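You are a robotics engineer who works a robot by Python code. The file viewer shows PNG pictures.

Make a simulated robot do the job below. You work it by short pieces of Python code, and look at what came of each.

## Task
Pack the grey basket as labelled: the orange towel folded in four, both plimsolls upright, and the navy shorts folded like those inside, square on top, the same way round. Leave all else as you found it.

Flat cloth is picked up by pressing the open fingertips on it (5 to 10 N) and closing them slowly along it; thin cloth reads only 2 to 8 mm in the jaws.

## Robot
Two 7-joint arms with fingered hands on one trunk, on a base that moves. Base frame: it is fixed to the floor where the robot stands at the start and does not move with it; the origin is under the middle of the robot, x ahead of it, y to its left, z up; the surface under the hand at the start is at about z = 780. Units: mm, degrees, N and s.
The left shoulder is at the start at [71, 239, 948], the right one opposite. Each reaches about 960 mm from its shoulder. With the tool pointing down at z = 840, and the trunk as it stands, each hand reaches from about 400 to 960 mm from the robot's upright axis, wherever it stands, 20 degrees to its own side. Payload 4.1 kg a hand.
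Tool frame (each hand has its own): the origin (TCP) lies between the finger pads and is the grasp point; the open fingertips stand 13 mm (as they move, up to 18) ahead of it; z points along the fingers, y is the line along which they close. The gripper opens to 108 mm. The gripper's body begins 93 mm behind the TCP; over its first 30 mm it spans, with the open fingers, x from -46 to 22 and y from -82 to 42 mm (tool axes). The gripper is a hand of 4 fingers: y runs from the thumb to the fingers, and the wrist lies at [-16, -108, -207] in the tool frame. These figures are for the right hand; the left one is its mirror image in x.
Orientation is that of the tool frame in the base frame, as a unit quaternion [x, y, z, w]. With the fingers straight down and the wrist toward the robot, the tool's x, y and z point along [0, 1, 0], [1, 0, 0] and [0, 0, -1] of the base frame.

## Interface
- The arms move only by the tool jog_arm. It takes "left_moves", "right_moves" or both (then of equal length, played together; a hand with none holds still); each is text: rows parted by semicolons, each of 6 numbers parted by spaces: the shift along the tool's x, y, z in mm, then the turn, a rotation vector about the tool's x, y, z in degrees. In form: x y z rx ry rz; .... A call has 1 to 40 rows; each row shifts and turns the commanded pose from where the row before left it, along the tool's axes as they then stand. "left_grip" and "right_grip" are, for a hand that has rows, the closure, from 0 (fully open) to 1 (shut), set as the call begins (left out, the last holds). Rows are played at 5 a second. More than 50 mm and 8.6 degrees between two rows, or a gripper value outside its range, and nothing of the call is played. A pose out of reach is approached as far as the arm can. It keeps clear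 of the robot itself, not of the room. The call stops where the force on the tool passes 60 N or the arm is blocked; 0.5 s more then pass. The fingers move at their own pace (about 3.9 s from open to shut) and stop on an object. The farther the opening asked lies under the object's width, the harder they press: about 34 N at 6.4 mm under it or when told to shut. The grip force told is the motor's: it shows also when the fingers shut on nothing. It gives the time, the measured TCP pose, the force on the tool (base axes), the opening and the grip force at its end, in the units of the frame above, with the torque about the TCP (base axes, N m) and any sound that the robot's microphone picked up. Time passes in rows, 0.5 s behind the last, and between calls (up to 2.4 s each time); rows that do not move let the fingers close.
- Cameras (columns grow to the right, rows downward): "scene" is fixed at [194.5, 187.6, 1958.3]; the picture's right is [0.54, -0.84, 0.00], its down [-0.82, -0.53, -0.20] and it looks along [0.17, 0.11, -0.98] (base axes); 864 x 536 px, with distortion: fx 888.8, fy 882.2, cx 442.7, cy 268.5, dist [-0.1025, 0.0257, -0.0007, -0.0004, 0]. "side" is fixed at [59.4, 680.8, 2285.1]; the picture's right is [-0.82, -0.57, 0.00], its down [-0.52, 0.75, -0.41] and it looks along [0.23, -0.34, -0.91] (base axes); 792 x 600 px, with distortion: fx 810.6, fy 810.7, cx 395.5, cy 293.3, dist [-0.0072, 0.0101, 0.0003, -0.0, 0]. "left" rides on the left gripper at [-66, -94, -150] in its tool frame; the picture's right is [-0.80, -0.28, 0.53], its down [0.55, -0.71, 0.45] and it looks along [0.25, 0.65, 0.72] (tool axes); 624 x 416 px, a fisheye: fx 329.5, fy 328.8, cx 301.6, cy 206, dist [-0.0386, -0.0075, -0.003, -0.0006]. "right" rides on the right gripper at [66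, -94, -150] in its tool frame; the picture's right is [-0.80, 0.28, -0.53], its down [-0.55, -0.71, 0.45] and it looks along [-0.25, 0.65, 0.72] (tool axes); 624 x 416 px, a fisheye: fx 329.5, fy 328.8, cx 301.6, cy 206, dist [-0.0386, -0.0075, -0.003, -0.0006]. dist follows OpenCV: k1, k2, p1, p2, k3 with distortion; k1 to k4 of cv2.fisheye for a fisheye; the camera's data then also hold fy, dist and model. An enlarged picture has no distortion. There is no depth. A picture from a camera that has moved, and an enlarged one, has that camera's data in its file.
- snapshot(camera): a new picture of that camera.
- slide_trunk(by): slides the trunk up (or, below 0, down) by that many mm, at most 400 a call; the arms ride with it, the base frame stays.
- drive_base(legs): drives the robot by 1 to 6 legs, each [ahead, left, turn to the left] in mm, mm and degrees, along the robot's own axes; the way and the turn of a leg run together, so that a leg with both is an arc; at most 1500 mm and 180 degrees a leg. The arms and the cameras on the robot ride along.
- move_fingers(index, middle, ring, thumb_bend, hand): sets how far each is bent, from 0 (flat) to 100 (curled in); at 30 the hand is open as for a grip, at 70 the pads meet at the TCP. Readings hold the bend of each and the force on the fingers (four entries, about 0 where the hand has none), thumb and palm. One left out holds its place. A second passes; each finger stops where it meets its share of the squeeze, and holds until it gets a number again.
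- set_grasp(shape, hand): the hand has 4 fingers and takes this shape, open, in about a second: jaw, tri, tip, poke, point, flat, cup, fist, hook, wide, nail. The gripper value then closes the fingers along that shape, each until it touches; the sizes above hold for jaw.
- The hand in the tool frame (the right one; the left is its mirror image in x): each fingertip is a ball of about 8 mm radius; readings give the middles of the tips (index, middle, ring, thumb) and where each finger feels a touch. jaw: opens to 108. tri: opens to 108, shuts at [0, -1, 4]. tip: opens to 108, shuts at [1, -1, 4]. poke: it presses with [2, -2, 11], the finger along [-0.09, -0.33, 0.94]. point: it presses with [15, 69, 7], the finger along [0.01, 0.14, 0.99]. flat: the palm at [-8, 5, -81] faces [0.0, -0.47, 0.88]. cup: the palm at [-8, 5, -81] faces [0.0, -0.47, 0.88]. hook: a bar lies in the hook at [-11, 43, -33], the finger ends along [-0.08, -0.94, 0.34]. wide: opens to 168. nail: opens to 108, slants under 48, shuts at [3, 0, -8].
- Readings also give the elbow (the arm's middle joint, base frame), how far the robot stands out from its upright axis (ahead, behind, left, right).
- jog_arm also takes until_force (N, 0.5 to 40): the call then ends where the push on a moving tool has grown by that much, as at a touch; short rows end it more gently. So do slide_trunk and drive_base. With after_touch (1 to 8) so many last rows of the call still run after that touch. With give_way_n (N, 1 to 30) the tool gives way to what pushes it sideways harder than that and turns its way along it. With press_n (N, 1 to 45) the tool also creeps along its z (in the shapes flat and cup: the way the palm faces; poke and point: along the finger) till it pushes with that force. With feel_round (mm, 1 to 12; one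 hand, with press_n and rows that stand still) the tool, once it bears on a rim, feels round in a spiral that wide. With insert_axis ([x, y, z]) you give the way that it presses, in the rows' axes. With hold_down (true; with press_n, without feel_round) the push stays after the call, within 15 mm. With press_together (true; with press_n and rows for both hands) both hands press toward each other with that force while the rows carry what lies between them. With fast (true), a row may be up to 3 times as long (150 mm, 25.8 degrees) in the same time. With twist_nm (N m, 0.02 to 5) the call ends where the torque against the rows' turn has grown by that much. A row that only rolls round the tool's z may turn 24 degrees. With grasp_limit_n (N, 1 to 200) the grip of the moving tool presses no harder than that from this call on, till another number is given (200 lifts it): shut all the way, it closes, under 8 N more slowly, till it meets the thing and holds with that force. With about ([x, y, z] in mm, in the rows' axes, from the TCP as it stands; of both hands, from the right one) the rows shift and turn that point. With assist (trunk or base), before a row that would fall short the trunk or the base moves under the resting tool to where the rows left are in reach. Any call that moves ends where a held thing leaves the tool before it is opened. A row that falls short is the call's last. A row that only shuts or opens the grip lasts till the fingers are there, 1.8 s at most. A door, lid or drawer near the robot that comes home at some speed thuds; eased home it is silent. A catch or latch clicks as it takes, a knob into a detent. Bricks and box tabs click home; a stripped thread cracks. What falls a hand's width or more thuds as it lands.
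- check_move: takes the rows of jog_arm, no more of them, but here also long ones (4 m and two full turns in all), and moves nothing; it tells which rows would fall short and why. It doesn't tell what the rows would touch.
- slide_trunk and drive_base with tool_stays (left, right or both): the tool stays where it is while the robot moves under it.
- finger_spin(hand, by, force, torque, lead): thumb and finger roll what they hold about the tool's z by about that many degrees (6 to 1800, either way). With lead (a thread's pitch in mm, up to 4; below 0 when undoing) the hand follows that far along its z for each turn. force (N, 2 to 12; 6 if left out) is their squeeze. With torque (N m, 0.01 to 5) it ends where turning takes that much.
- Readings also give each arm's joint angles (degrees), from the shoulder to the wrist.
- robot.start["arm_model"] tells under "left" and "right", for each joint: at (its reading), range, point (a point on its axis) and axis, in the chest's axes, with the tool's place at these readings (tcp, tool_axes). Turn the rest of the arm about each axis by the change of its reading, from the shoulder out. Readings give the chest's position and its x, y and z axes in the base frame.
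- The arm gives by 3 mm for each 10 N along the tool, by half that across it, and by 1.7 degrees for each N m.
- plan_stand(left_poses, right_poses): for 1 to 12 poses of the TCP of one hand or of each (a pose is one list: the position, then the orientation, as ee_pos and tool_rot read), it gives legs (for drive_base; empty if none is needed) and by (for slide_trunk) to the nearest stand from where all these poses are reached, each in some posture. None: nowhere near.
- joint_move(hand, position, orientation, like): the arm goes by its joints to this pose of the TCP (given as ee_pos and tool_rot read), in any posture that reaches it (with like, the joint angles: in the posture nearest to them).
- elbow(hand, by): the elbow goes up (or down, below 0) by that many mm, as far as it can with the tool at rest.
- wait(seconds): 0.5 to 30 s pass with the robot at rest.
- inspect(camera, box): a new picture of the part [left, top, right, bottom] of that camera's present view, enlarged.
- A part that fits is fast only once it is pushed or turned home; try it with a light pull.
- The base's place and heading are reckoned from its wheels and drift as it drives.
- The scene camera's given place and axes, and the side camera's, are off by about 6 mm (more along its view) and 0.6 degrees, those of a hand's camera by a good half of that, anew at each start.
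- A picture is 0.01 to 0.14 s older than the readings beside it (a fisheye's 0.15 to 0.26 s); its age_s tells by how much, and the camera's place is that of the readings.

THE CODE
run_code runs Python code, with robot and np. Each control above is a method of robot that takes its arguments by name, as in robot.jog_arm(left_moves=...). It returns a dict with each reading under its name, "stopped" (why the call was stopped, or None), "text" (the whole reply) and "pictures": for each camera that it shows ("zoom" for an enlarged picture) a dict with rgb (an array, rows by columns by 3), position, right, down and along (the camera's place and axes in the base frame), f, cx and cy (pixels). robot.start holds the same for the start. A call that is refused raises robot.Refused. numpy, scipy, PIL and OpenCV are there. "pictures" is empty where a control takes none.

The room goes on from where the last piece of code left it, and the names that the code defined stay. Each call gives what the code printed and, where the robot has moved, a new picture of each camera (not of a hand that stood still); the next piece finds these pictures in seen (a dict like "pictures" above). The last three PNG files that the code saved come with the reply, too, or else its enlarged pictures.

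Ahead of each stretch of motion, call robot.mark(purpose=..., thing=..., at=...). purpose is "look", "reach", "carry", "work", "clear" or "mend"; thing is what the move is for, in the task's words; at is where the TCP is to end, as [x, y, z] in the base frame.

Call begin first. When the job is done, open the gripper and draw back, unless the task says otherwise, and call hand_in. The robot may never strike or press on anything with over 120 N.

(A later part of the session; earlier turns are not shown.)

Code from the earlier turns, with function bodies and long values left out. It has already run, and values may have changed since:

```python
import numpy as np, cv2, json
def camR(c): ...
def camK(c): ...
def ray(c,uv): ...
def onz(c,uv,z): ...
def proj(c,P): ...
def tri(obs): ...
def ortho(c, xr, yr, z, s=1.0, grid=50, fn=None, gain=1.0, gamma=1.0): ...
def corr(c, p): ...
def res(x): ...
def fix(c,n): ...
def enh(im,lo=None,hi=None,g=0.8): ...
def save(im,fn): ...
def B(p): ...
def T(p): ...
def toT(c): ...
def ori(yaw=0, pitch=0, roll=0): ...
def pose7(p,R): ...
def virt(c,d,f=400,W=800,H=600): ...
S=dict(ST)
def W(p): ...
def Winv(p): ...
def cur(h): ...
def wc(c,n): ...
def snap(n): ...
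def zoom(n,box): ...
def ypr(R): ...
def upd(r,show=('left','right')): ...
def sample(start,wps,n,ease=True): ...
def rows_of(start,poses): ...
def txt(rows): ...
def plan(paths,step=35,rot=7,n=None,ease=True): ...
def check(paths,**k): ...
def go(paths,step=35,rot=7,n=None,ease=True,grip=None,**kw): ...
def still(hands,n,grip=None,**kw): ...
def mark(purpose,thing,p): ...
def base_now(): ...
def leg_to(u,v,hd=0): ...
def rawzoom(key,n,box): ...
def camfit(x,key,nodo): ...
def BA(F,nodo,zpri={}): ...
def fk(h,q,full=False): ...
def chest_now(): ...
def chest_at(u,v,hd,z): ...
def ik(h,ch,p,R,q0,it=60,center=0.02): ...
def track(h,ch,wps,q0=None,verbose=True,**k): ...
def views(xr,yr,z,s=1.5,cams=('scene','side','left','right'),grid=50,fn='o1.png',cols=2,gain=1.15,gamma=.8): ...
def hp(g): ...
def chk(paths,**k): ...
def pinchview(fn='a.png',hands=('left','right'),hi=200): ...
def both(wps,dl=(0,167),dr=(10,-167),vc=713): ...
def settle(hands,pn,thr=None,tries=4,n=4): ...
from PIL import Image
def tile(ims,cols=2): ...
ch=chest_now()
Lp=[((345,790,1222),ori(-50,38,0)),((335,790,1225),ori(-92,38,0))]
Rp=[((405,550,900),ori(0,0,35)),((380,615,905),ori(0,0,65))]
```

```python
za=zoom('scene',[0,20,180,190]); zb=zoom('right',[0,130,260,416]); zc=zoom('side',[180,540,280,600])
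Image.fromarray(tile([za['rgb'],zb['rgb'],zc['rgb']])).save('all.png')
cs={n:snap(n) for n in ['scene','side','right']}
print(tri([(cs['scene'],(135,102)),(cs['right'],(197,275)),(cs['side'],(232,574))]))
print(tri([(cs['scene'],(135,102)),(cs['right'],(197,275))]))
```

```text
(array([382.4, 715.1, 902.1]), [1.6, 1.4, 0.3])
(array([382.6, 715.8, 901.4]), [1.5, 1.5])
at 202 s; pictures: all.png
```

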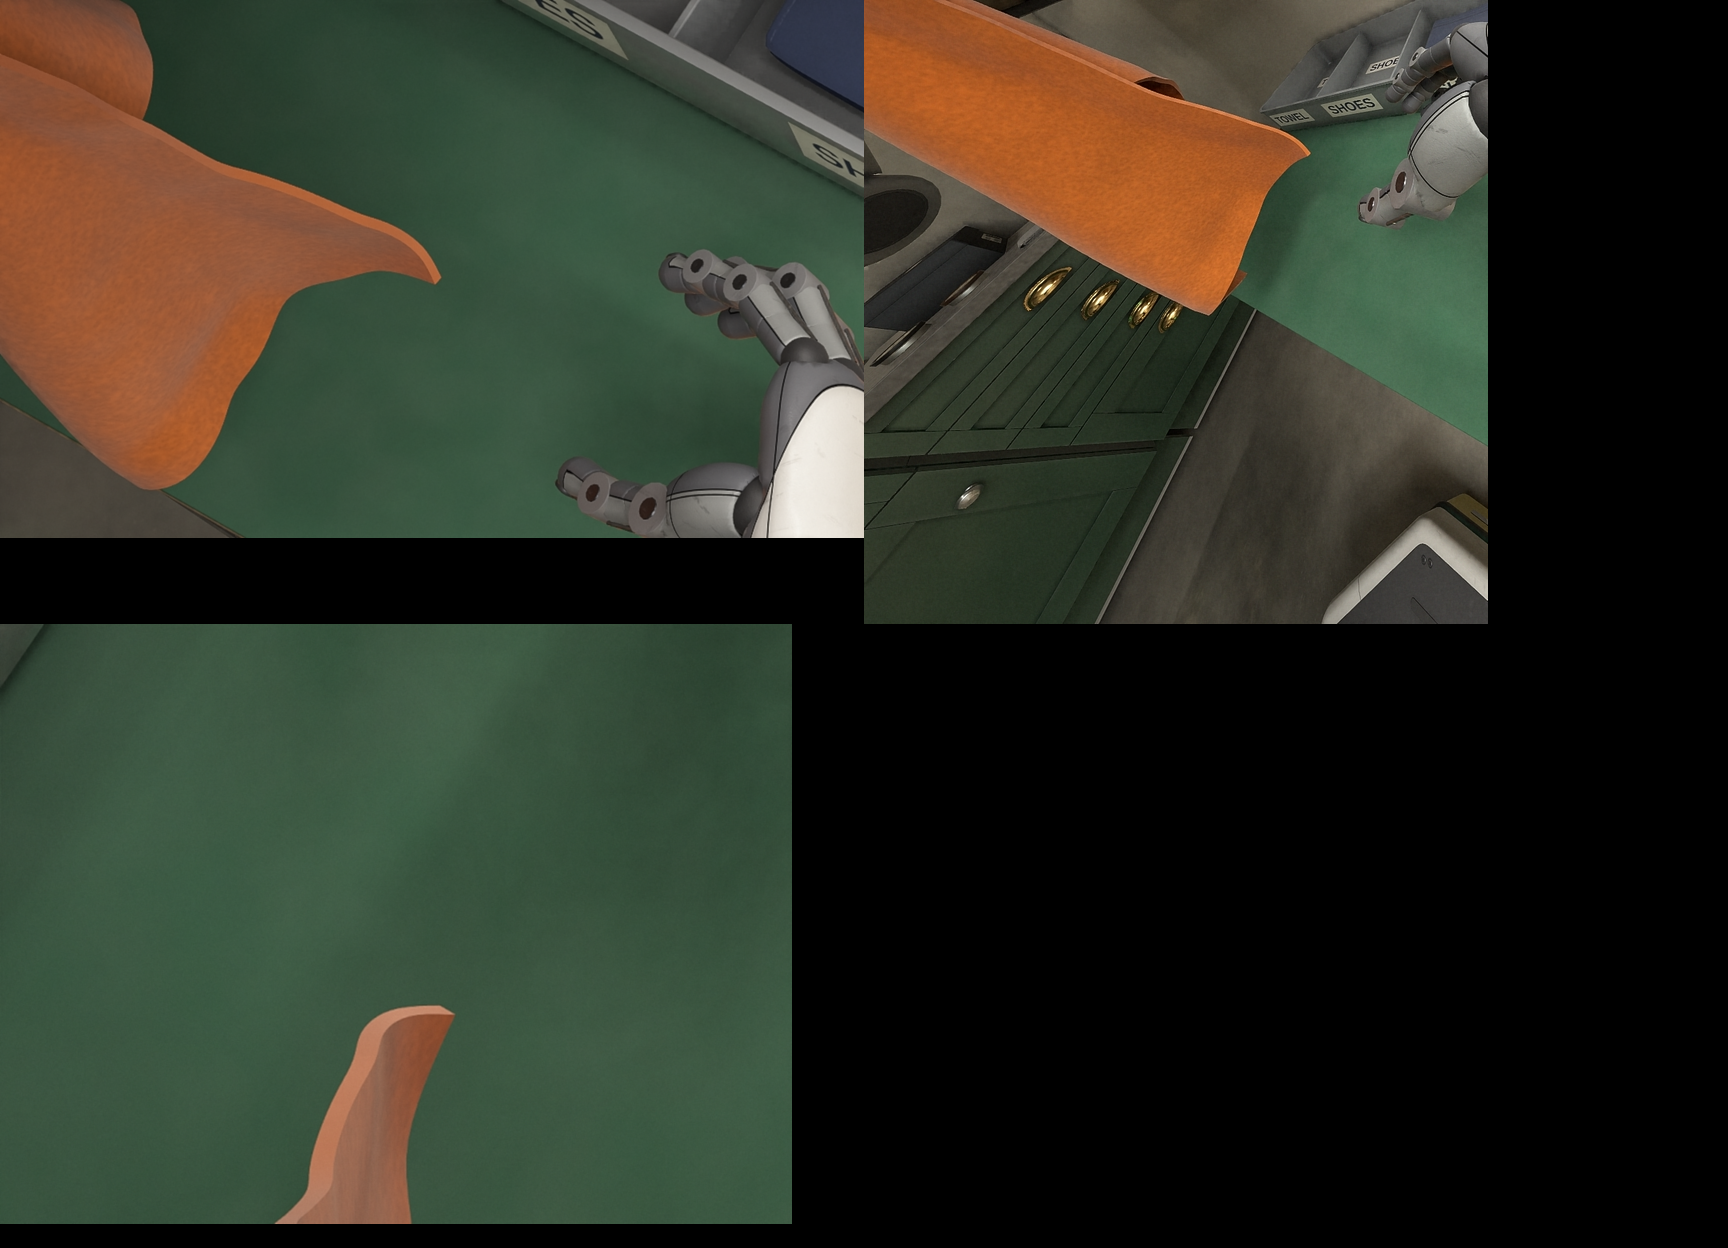

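```python
def curve3(ca,pa,cb,pb):
    pb=np.array(pb,float); t=np.linspace(0,len(pb)-1,200)
    P=np.stack([np.interp(t,np.arange(len(pb)),pb[:,i]) for i in (0,1)],1)
    out=[]
    for a in pa:
        best=min((tri([(ca,a),(cb,tuple(p))]) for p in P[::2]),key=lambda r:r[1][0])
        out.append(best[0]); print(a,best)
    return np.array(out)
E1=curve3(za,[(440,278),(420,245),(385,222),(330,205),(270,180),(220,163),(140,122)],zb,[(446,153),(430,138),(410,128),(370,115),(320,100),(270,85),(200,60)])
E2=curve3(za,[(437,284),(410,276),(380,271),(330,282),(290,297),(270,340),(237,392)],zb,[(444,156),(428,165),(412,182),(400,203),(390,230),(378,265),(360,298)])
print(tri([(za,(438,281)),(zb,(445,154)),(zc,(448,386))]))
```

```text
(440, 278) (array([370.6, 696.3, 936.7]), [0.0, 0.0])
(420, 245) (array([380.6, 717.7, 923.8]), [0.0, 0.0])
(385, 222) (array([378.8, 725.6, 942.2]), [0.2, 0.2])
(330, 205) (array([368.1, 730.1, 975.5]), [0.2, 0.2])
(270, 180) (array([ 361.3,  741.6, 1000. ]), [0.0, 0.0])
(220, 163) (array([ 354.3,  748.4, 1022.1]), [0.1, 0.1])
(140, 122) (array([ 348.1,  763.5, 1052.7]), [0.1, 0.1])
(437, 284) (array([373.4, 713.8, 901.6]), [0.0, 0.0])
(410, 276) (array([371.1, 727.1, 898.6]), [0.2, 0.2])
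(380, 271) (array([367.5, 740.5, 895.9]), [0.1, 0.1])
(330, 282) (array([353.6, 759. , 890.4]), [0.2, 0.2])
(290, 297) (array([341.1, 774.8, 881.4]), [0.1, 0.1])
(270, 340) (array([321.2, 772.9, 878.7]), [0.2, 0.2])
(237, 392) (array([296.3, 777.6, 868.7]), [0.2, 0.2])
(array([375.1, 713.4, 901.8]), [0.7, 1.2, 0.6])
at 202 s; pictures: none, as the robot has not moved
```

```python
G=np.array((370.5,740,922))
Rg=ori(15,0,73)
mark('reach','orange towel',G)
r=go({'right':[(G-50*Rg[:,2],Rg),(G,Rg)]},step=25,grip={'right':0.5})
r=still(['right'],11,grip={'right':1.0},grasp_limit_n=16)
print(S['right_fingertips'])
```

```text
t 205.0 stopped: None
  > right joints allow a turn about the tool's z of: [200.0, -150.0]
  right [371.4 740.5 921.8] ypr [14.5 -0.2 73. ] F [1.2, -2.3, -2.0] open 53.8 gf 0.1 ff [0.0, 0.0, 0.1, 0.0, 0.1, 0.0] elb [ 191.  269. 1155.]
Traceback (most recent call last):
  File "code75", line 5, in <module>
    r=still(['right'],11,grip={'right':1.0},grasp_limit_n=16)
  File "code13", line 62, in still
    return upd(robot.jog_arm(**a,**kw),tuple(hands))
               ~~~~~~~~~~~~~^^^^^^^^^^
Refused: {"right": 1.0} is not a number from 0 to 1
at 205 s; pictures: scene, right, side
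```

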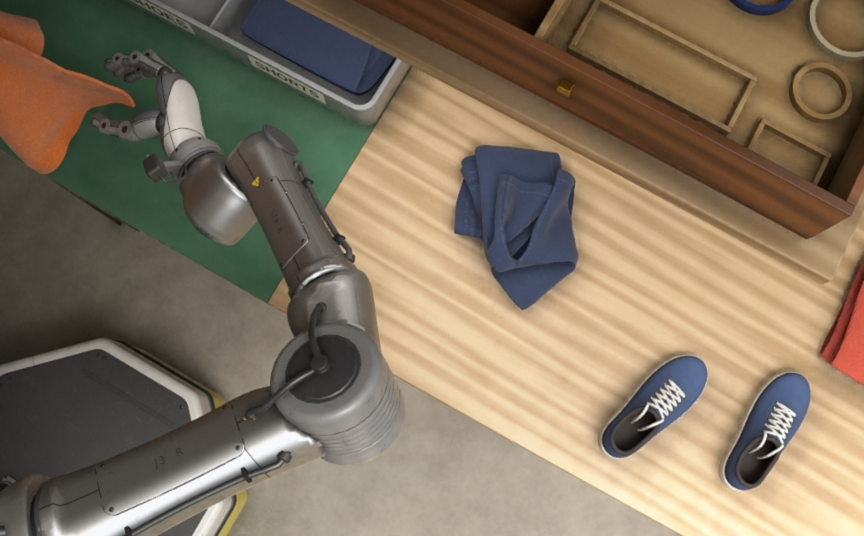

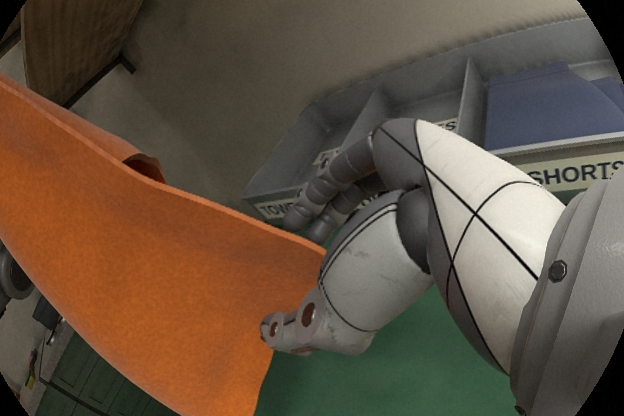

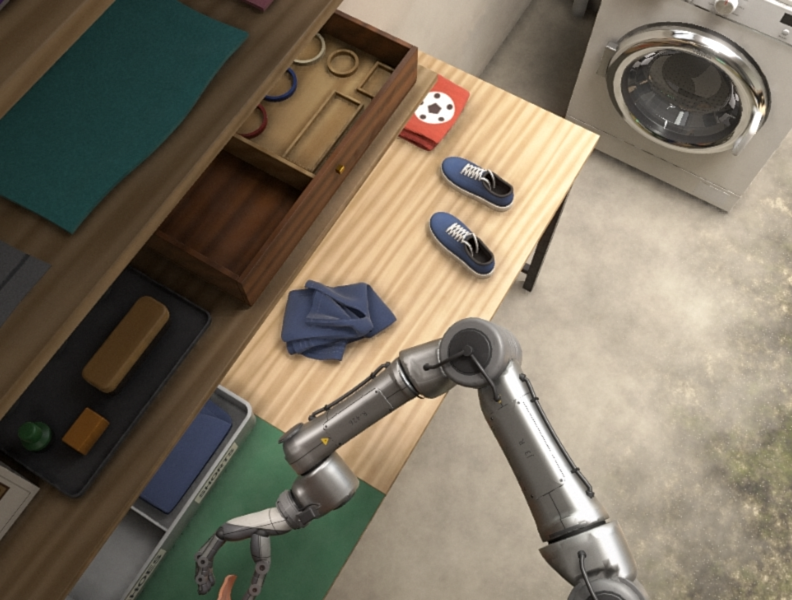

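```python
r=still(['right'],11,grip=1.0,grasp_limit_n=16)
print(S['right_fingertips'])
zb=zoom('right',[150,150,400,416]); za=zoom('scene',[20,20,200,190])
Image.fromarray(tile([za['rgb'],zb['rgb']])).save('all.png')
```

```text
t 209.9 stopped: None
  > right joints allow a turn about the tool's z of: [200.0, -150.0]
  right [371.4 740.5 921.8] ypr [14.5 -0.2 73. ] F [1.1, -2.4, -2.0] open 0.0 gf 15.9 ff [0.0, 0.0, 0.0, 0.1, 0.0, 0.0] elb [ 191.  269. 1155.]
[[10.0, 1.2, 3.8], [-8.4, 2.7, 4.3], [-25.9, -0.5, 0.4], [1.1, -10.3, 4.7]]
at 210 s; pictures: scene, right, side, all.png
```

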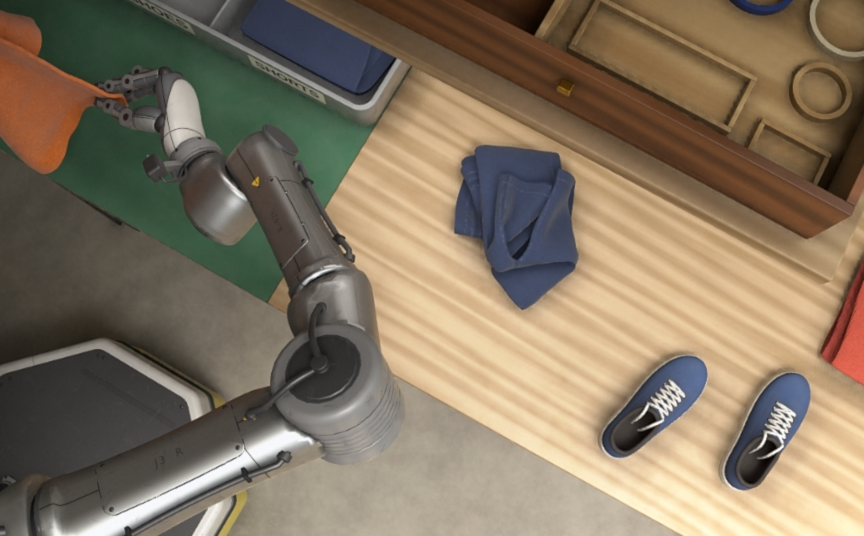

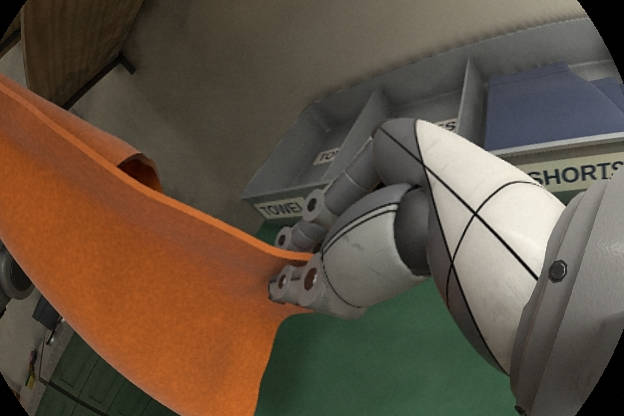

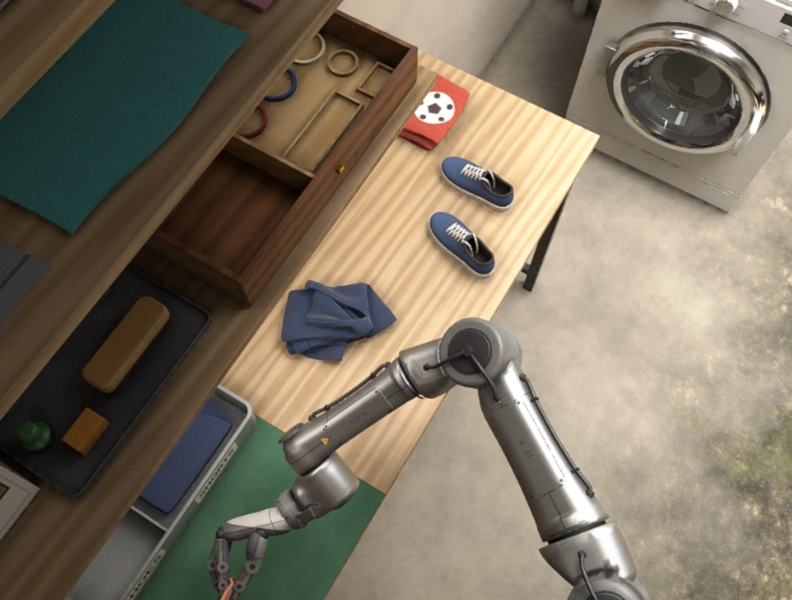

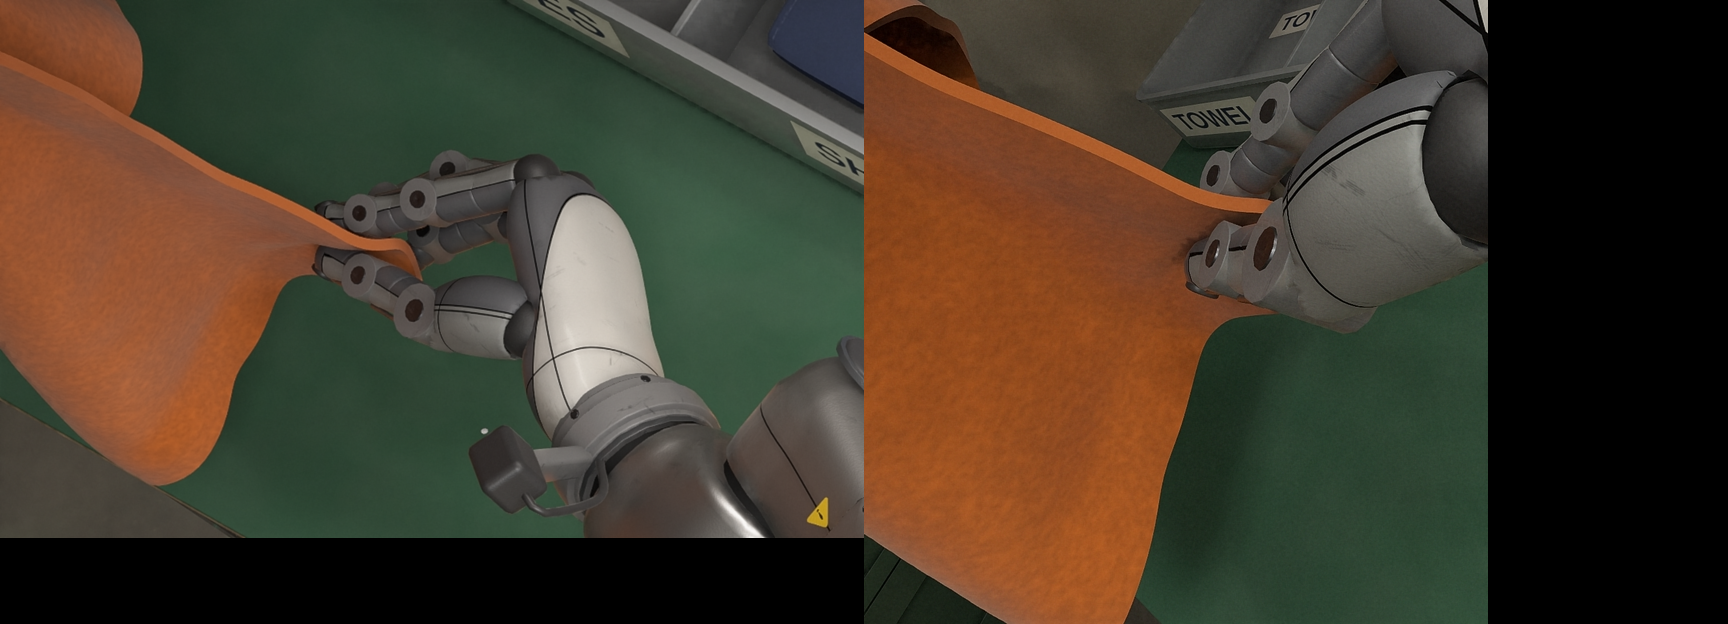

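```python
pl,_=cur('left'); pr,_=cur('right')
Lp=[];Rp=[]
c0=(pl+pr)/2; c1=np.array((385,726,1078.))
for f in (0.25,0.5,0.75,1.0):
    ang=np.radians(80*(1-f)); c=c0+(c1-c0)*f+np.array((0,0,22*np.sin(np.pi*f)))
    d=np.array((-37*(1-f),np.cos(ang)*308,np.sin(ang)*308))
    d*= (305 if f<1 else 310)/np.linalg.norm(d)
    Lp.append((c+d/2,ori(-92+84*f,38-18*f,0))); Rp.append((c-d/2,ori(15*(1-f),20*f,73-75*f)))
    print(Lp[-1][0],Rp[-1][0])
print(chk({'left':Lp,'right':Rp}))
mark('work','orange towel',Lp[-1][0])
r=go({'left':Lp,'right':Rp},step=22,rot=5)
print(S['right_joint angles'],S['right_elbow'],S['left_joint angles'])
```

```text
[ 347.3  831.5 1221.8] [374.7 679.6 958.8]
[ 359.9  862.3 1195.7] [ 378.2  629.1 1000. ]
[ 372.4  879.1 1144.6] [ 381.6  592.6 1040.3]
[ 385.  881. 1078.] [ 385.  571. 1078.]
16 rows: ['every row is in reach']
None
t 214.8 stopped: None
  > left joints allow a turn about the tool's z of: [250.0, -80.0]
  > right joints allow a turn about the tool's z of: [300.0, -40.0]
  left [ 385.1  881.3 1078. ] ypr [-8.  20.   0.1] F [-1.0, 1.6, 1.4] open 0.0 gf 15.3 ff [0.0, 0.0, 0.1, 0.0, 0.0, 0.1] elb [ 150. 1230. 1108.]
  right [ 385.7  570.9 1077.6] ypr [ 0.3 20.1 -2. ] F [1.0, -1.2, -2.8] open 0.0 gf 16.1 ff [0.0, 0.0, 0.0, 0.1, 0.1, 0.0] elb [ 106.  274. 1372.]
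[122.0, 67.5, -102.6, 123.4, -121.8, 65.8, -87.3] [86.0, 261.0, 1372.0] [63.7, 60.7, -46.4, 140.2, 39.6, -91.3, 75.3]
at 215 s; pictures: scene, right, left, side
```

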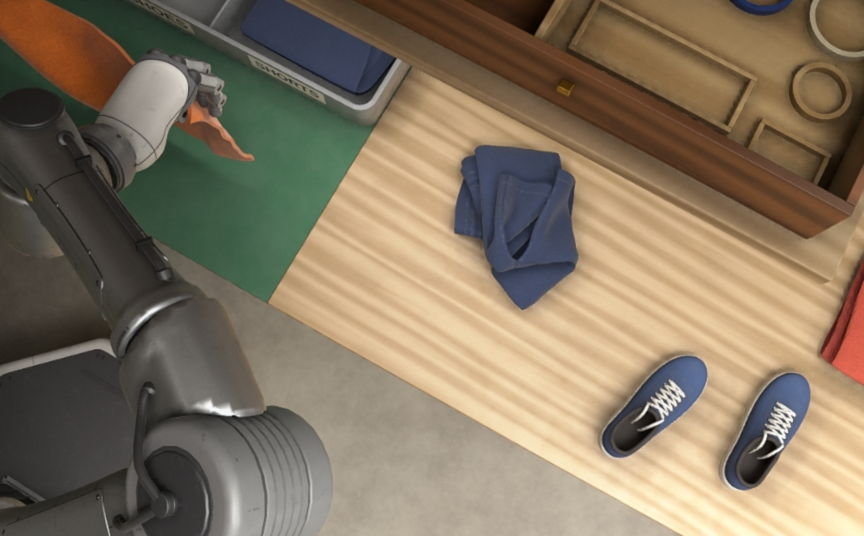

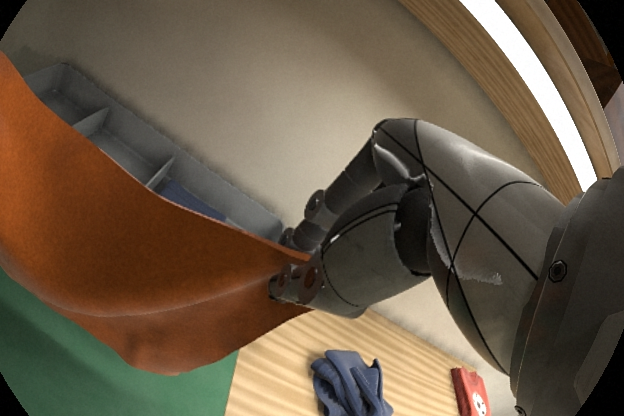

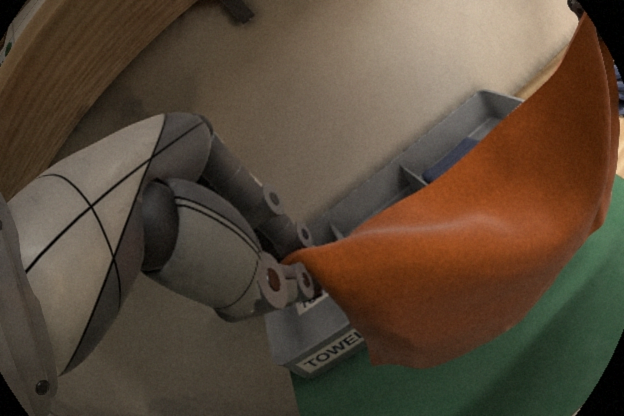

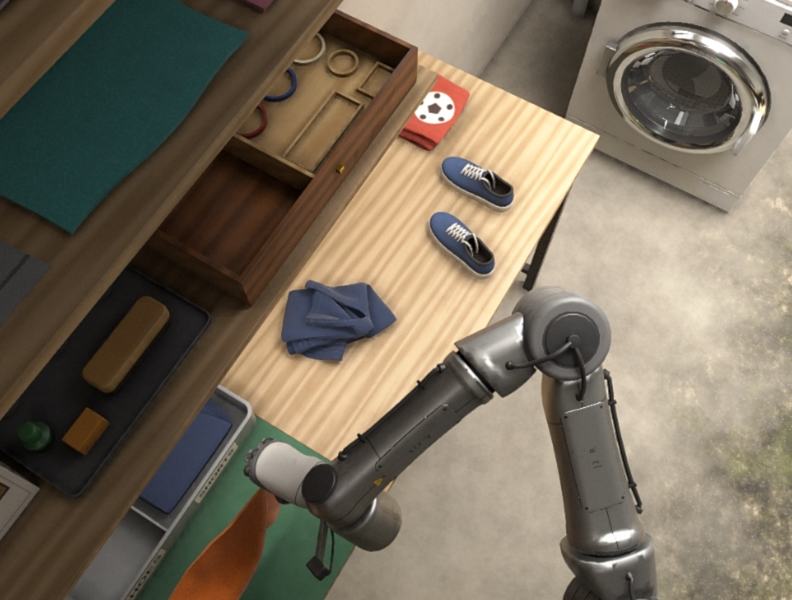

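```python
za=zoom('left',[200,0,624,416]); zb=zoom('right',[0,0,400,416]); zc=zoom('left',[230,190,400,340]); zd=zoom('scene',[0,0,290,200]); ze=zoom('side',[140,440,360,600]); zf=zoom('right',[200,190,380,350])
Image.fromarray(tile([za['rgb'],zb['rgb'],zc['rgb'],zf['rgb']])).save('all.png')
Image.fromarray(tile([zd['rgb'],ze['rgb']])).save('all2.png')
```

```text
at 216 s; pictures: all.png, all2.png
```

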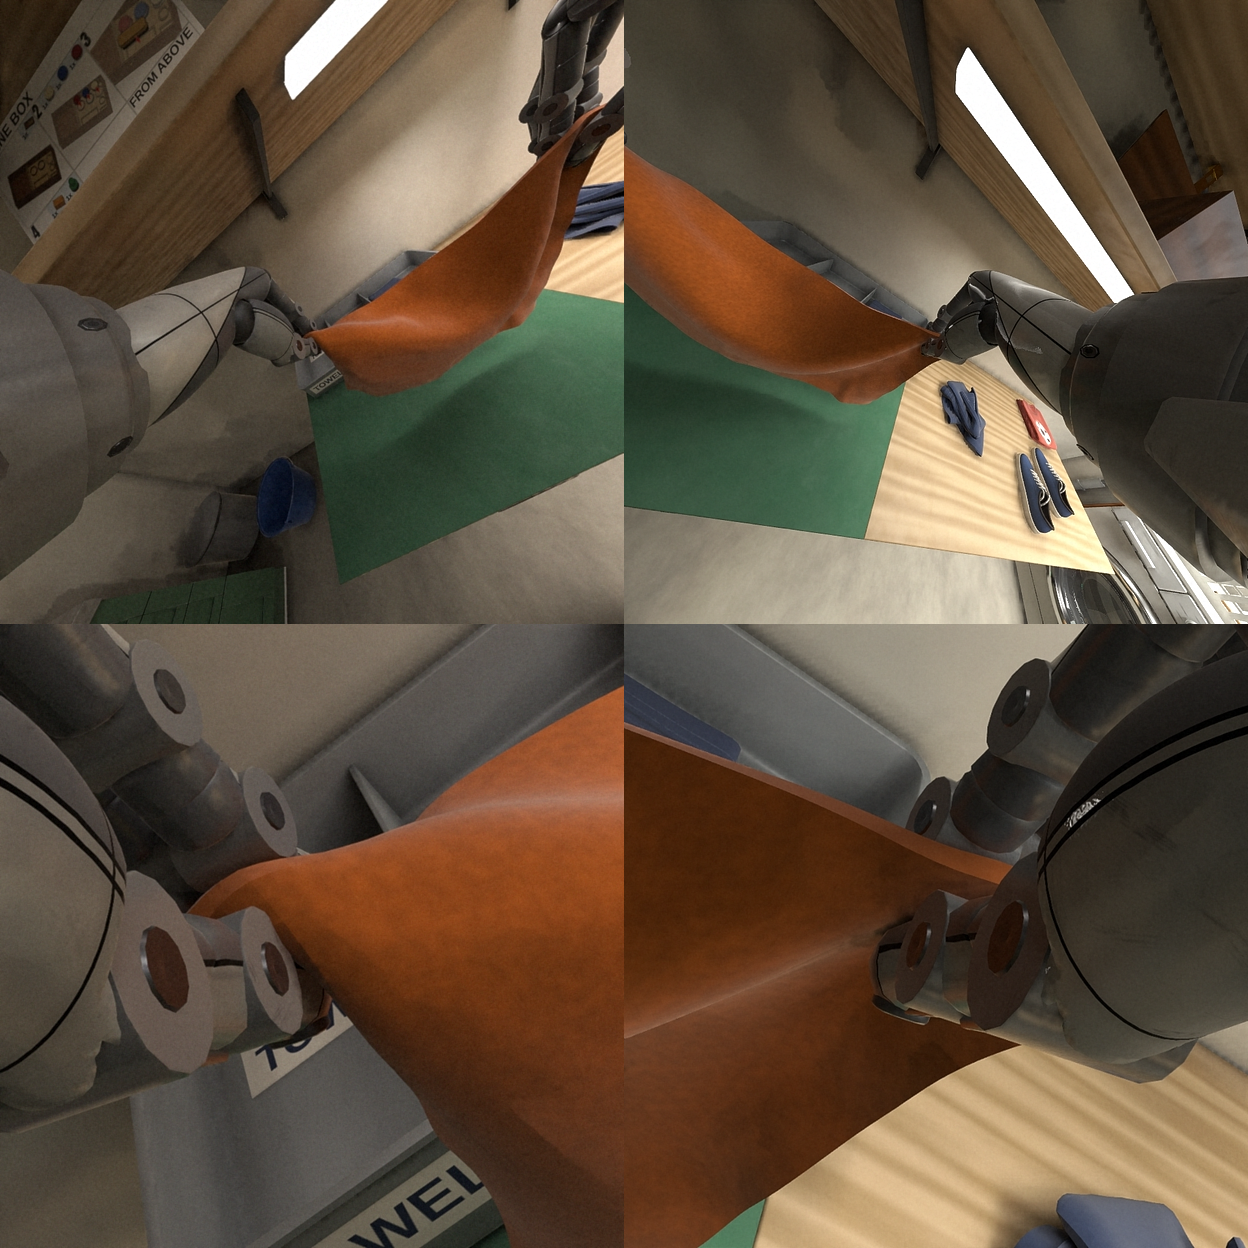

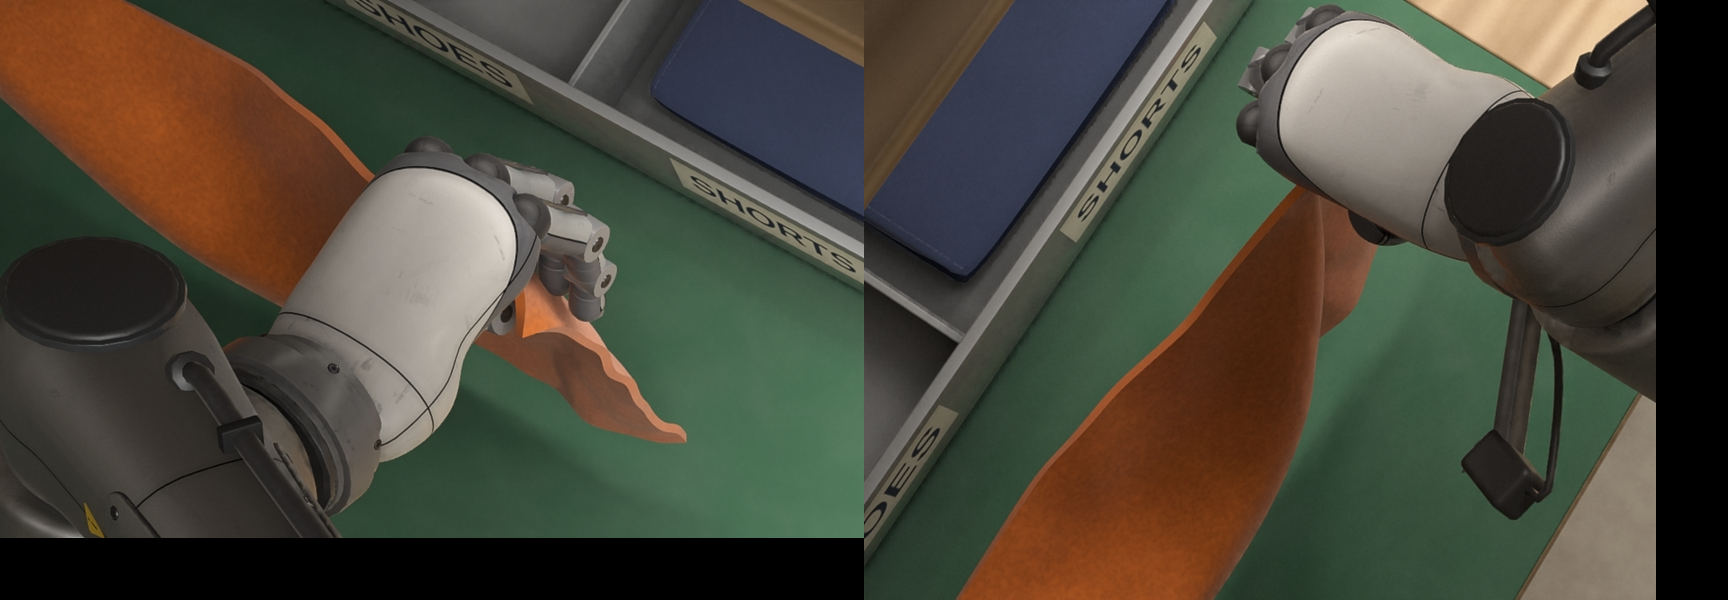

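```python
Lp=[((445,891,1060),ori(-8,12,0))]; Rp=[((445,561,1060),ori(0,12,-2))]
print(chk({'left':Lp,'right':Rp}))
mark('work','orange towel',(445,1100,1060))
r=go({'left':Lp,'right':Rp},step=15,rot=4)
zd=zoom('scene',[0,0,290,200]); ze=zoom('side',[140,440,360,600])
za=zoom('left',[200,0,624,416]); zb=zoom('right',[0,0,400,416])
Image.fromarray(tile([zd['rgb'],ze['rgb'],za['rgb'],zb['rgb']])).save('all2.png')
```

```text
2 rows: ['every row is in reach']
None
t 217.8 stopped: None
  > left joints allow a turn about the tool's z of: [230.0, -100.0]
  > right joints allow a turn about the tool's z of: [320.0, -40.0]
  left [ 445.4  890.9 1059.4] ypr [-8.1 12.1 -0.2] F [-1.5, 0.3, 0.4] open 0.0 gf 15.9 ff [0.0, 0.0, 0.1, 0.0, 0.0, 0.0] elb [ 163. 1217. 1112.]
  right [ 444.4  560.8 1059.7] ypr [ 0.1 11.8 -1.8] F [0.5, -1.1, -1.5] open 0.0 gf 16.3 ff [0.0, 0.0, 0.0, 0.0, 0.0, 0.1] elb [ 128.  284. 1357.]
at 219 s; pictures: scene, right, left, side, all2.png
```

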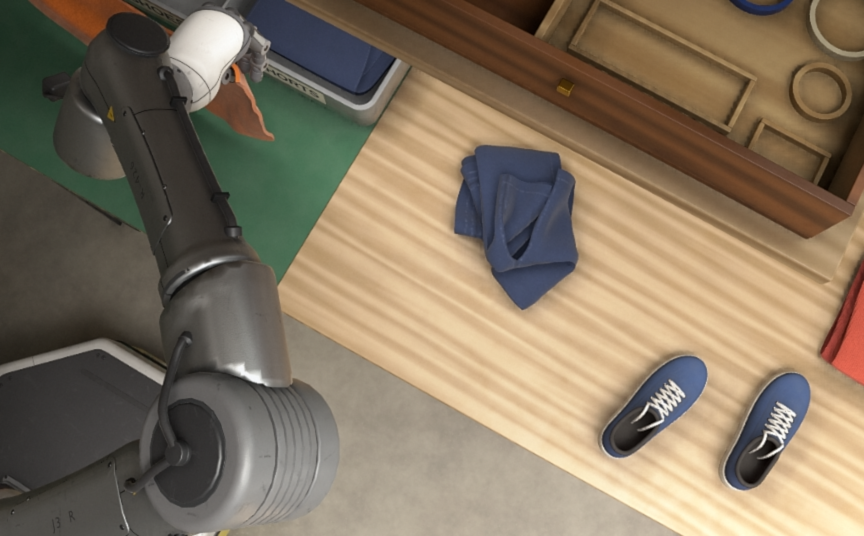

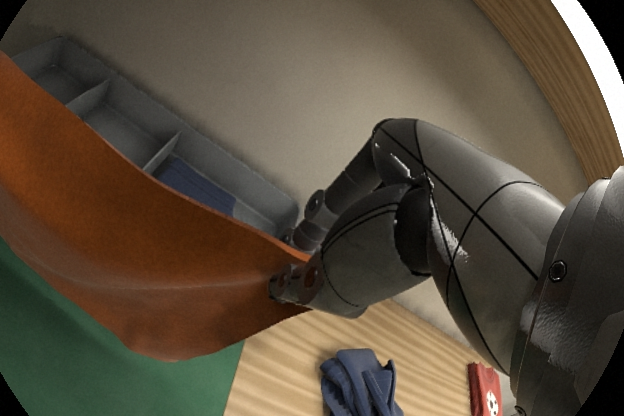

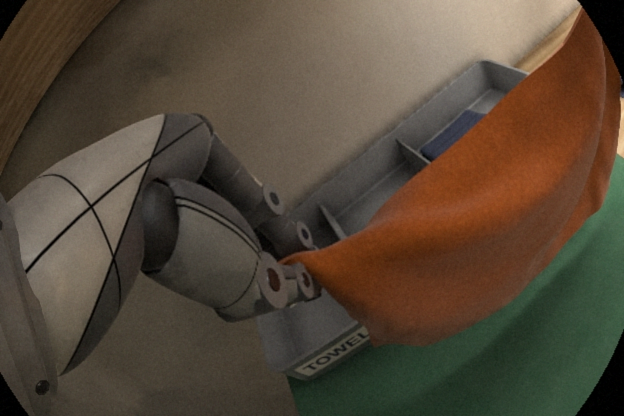

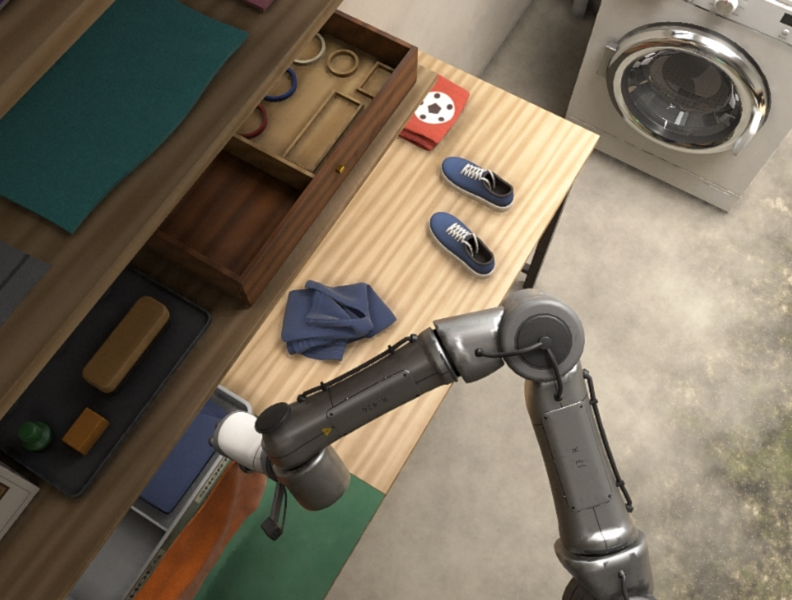

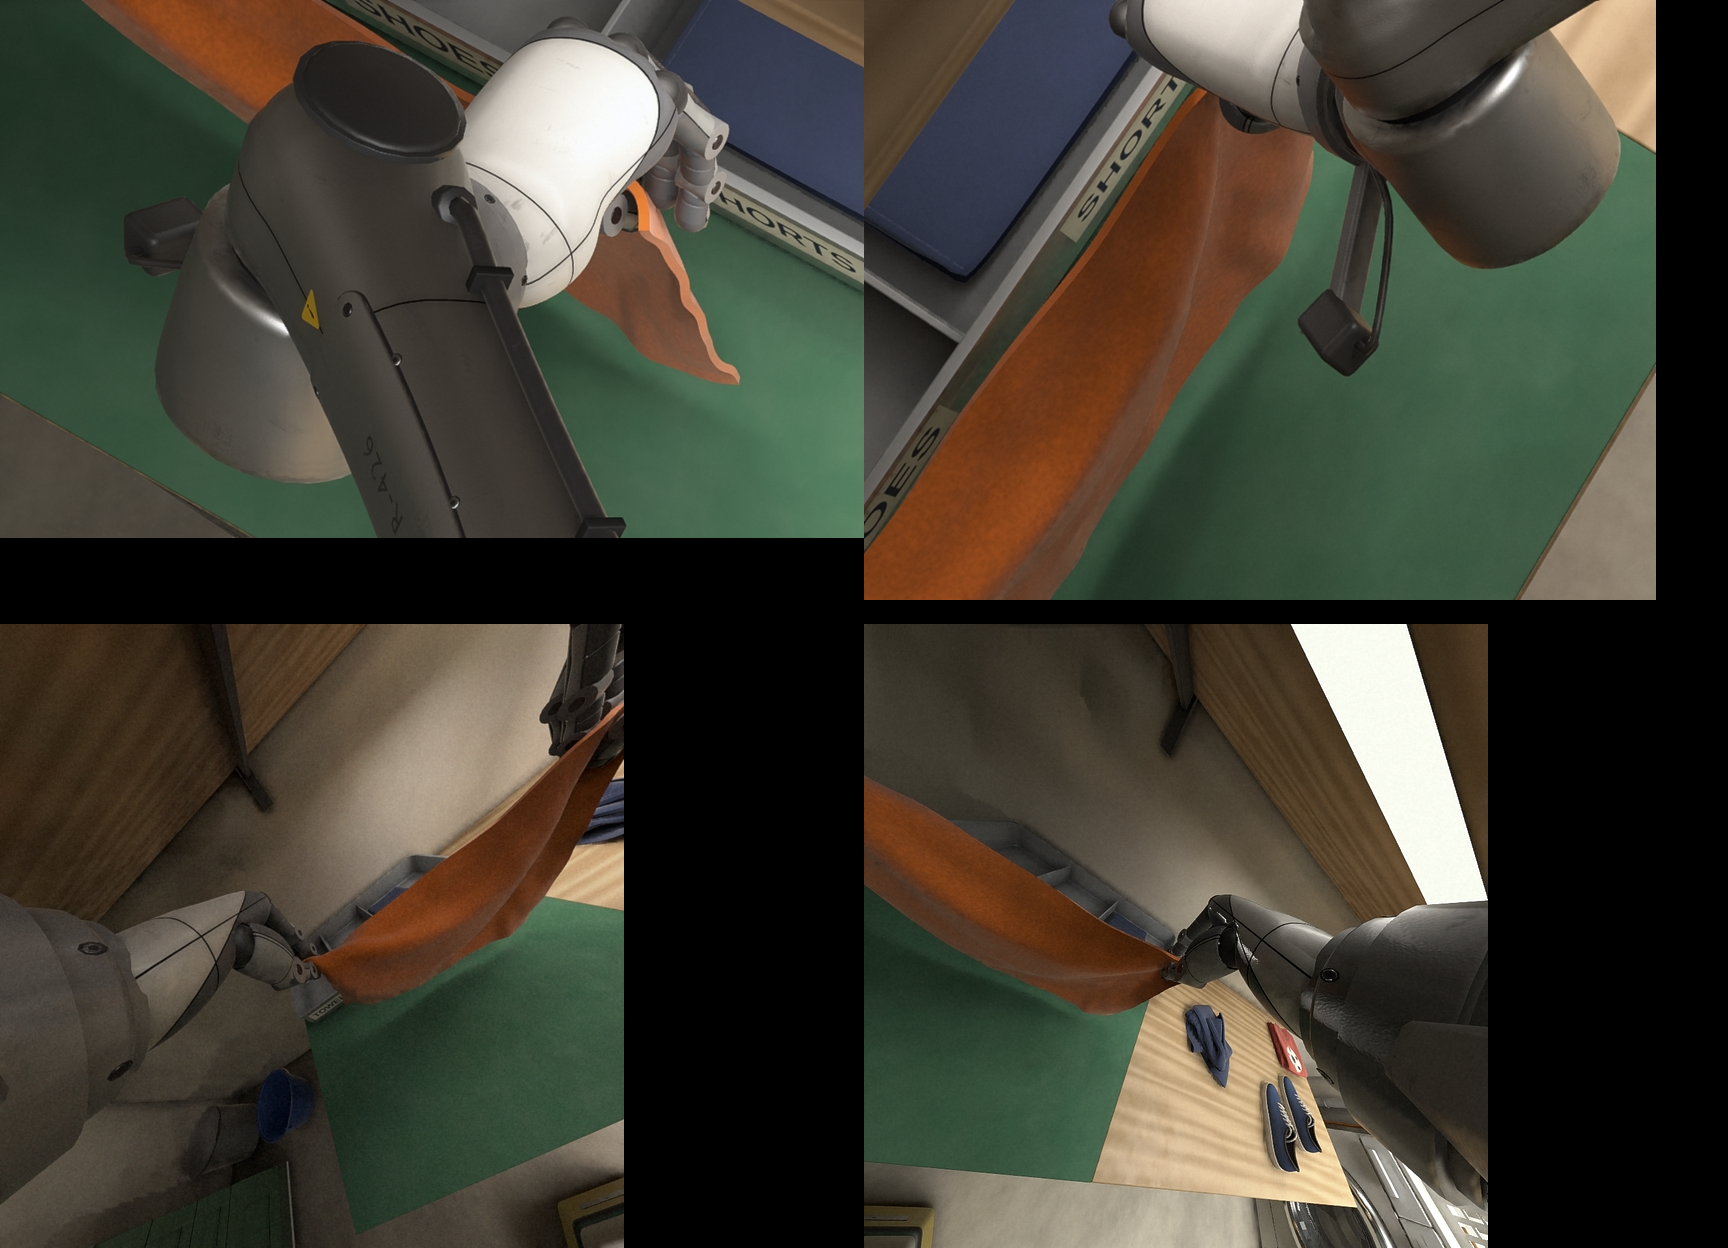

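```python
zg=zoom('left',[480,130,624,290]); zh=zoom('right',[60,270,260,400]); zi=zoom('left',[320,280,480,380]); zj=zoom('right',[0,100,120,300])
Image.fromarray(tile([zg['rgb'],zh['rgb'],zi['rgb'],zj['rgb']])).save('all2.png')
for z in (820,830,840,850):
    p=onz(zd,(738,383),z); print(p, proj(zg,p), proj(zh,p), proj(ze,p))
```

```text
[440.5 562.1 820. ] [[446.8 246. ]] [[419.1 297.4]] [[447.5 170.2]]
[438.4 558.7 830. ] [[464.6 230.5]] [[429.3 299.2]] [[451.9 162.6]]
[436.3 555.3 840. ] [[483.5 213.9]] [[440. 301.]] [[456.3 154.9]]
[434.2 551.9 850. ] [[503.6 196.4]] [[451.1 302.9]] [[460.8 147.2]]
at 219 s; pictures: all2.png
```

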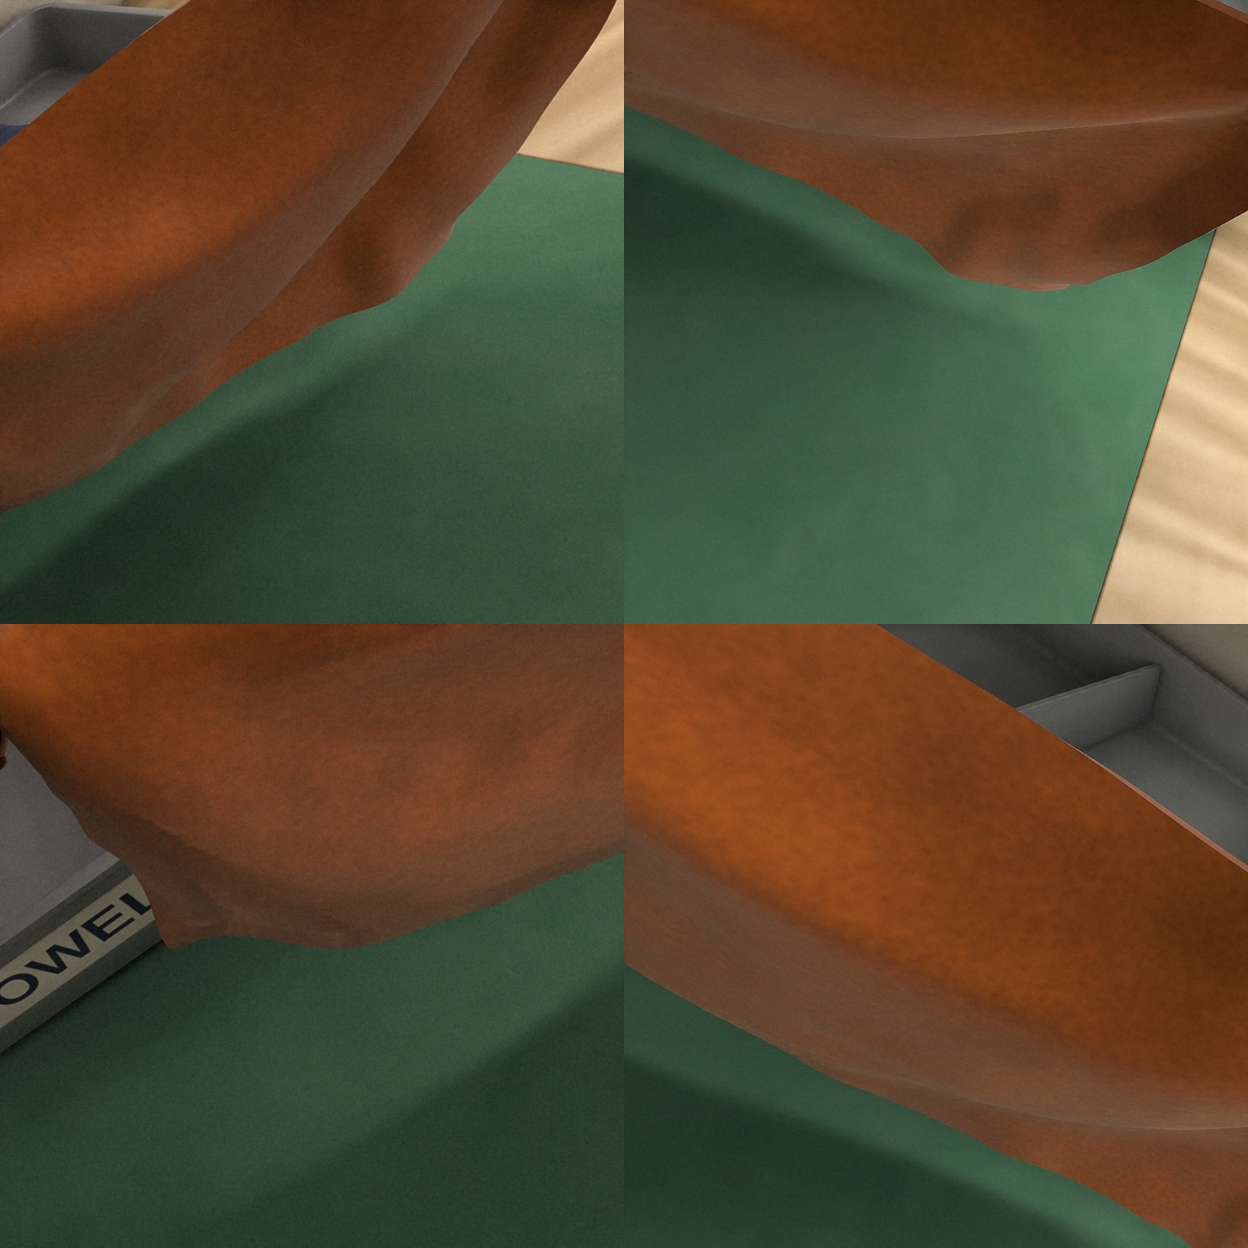

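```python
for z in (800,820,840,860,880):
    p=onz(zi,(172,324),z); print(p, np.linalg.norm(p-np.array((438,559,828))), proj(zb,p), proj(zj,p))
# top edge from the two fixed cams
E=curve3(ze,[(325,110),(290,170),(250,225),(200,290),(150,355),(100,420),(50,490)],zb,[(300,337),(270,327),(240,313),(200,290),(150,255),(100,221),(50,183),(0,152)])
```

```text
[513.1 941.6 800. ] 390.8983906326419 [[ 80.2 275.8]] [[  4.4 182.6]]
[502.8 936.5 820. ] 383.14194387336465 [[ 72.5 272.1]] [[-27.9 167.1]]
[492.6 931.5 840. ] 376.6380384237663 [[ 63.7 267.8]] [[-64.8 149.3]]
[482.3 926.4 860. ] 371.4524738066978 [[ 53.5 262.9]] [[-107.4  128.6]]
[472.  921.4 880. ] 367.64103971577964 [[ 41.6 257.2]] [[-157.4  104.5]]
(325, 110) (array([ 444.1,  586.3, 1053.3]), [0.2, 0.2])
(290, 170) (array([ 445.1,  614.4, 1042.2]), [0.6, 0.6])
(250, 225) (array([ 448.3,  640.4, 1033.7]), [0.4, 0.4])
(200, 290) (array([ 451.5,  673.7, 1027.6]), [0.6, 0.6])
(150, 355) (array([ 455.8,  705.2, 1020.6]), [0.3, 0.3])
(100, 420) (array([ 455.6,  737.1, 1025.9]), [0.6, 0.6])
(50, 490) (array([ 456.8,  768.9, 1026.5]), [0.5, 0.5])
at 219 s; pictures: none, as the robot has not moved
```

```python
pl,_=cur('left'); pr,_=cur('right')
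Lp=[];Rp=[]
RB=[(420,585,1125),(390,605,1180),(365,625,1215),(350,640,1230)]
for f,b in zip((0.25,0.5,0.75,1.0),RB):
    ang=np.radians(74*f); d=np.array((20*f,np.cos(ang)*325,-np.sin(ang)*325))
    Rp.append((np.array(b,float),ori(0,12+20*f,-2-20*f))); Lp.append((np.array(b)+d,ori(-8,12*(1-f),-68*f)))
    print(Lp[-1][0],Rp[-1][0])
print(chk({'left':Lp,'right':Rp}))
ch=chest_now(); track('right',ch,Rp); track('left',ch,Lp)
```

```text
[ 425.   893.2 1021.9] [ 420.  585. 1125.]
[400.  864.6 984.4] [ 390.  605. 1180.]
[380.  809.1 947.2] [ 365.  625. 1215.]
[370.  729.6 917.6] [ 350.  640. 1230.]
13 rows: ['every row is in reach']
None
    [ 420.  585. 1125.] q [ 123.   62. -100.  110. -111.   69. -101.] err 0.0 mg 34 elb [ 124.  303. 1383.]
    [ 390.  605. 1180.] q [ 129.   60.  -96.  112. -111.   79. -100.] err 0.0 mg 32 elb [ 113.  326. 1413.]
    [ 365.  625. 1215.] q [ 135.   55.  -95.  113. -111.   87.  -97.] err 0.0 mg 28 elb [ 104.  359. 1439.]
    [ 350.  640. 1230.] q [ 139.   50.  -97.  114. -112.   93.  -93.] err 0.0 mg 22 elb [  98.  398. 1460.]
    [ 425.   893.2 1021.9] q [ 54.  63. -41. 127.  54. -70.  69.] err 0.0 mg 17 elb [ 119. 1253. 1076.]
    [400.  864.6 984.4] q [ 43.  62. -36. 128.  56. -57.  73.] err 0.0 mg 16 elb [  89. 1262. 1027.]
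    [380.  809.1 947.2] q [ 34.  53. -36. 127.  54. -47.  77.] err 0.0 mg 17 elb [  73. 1238.  957.]
    [370.  729.6 917.6] q [ 28.  39. -38. 123.  48. -38.  81.] err 0.0 mg 21 elb [  63. 1175.  876.]
at 219 s; pictures: scene, side
```

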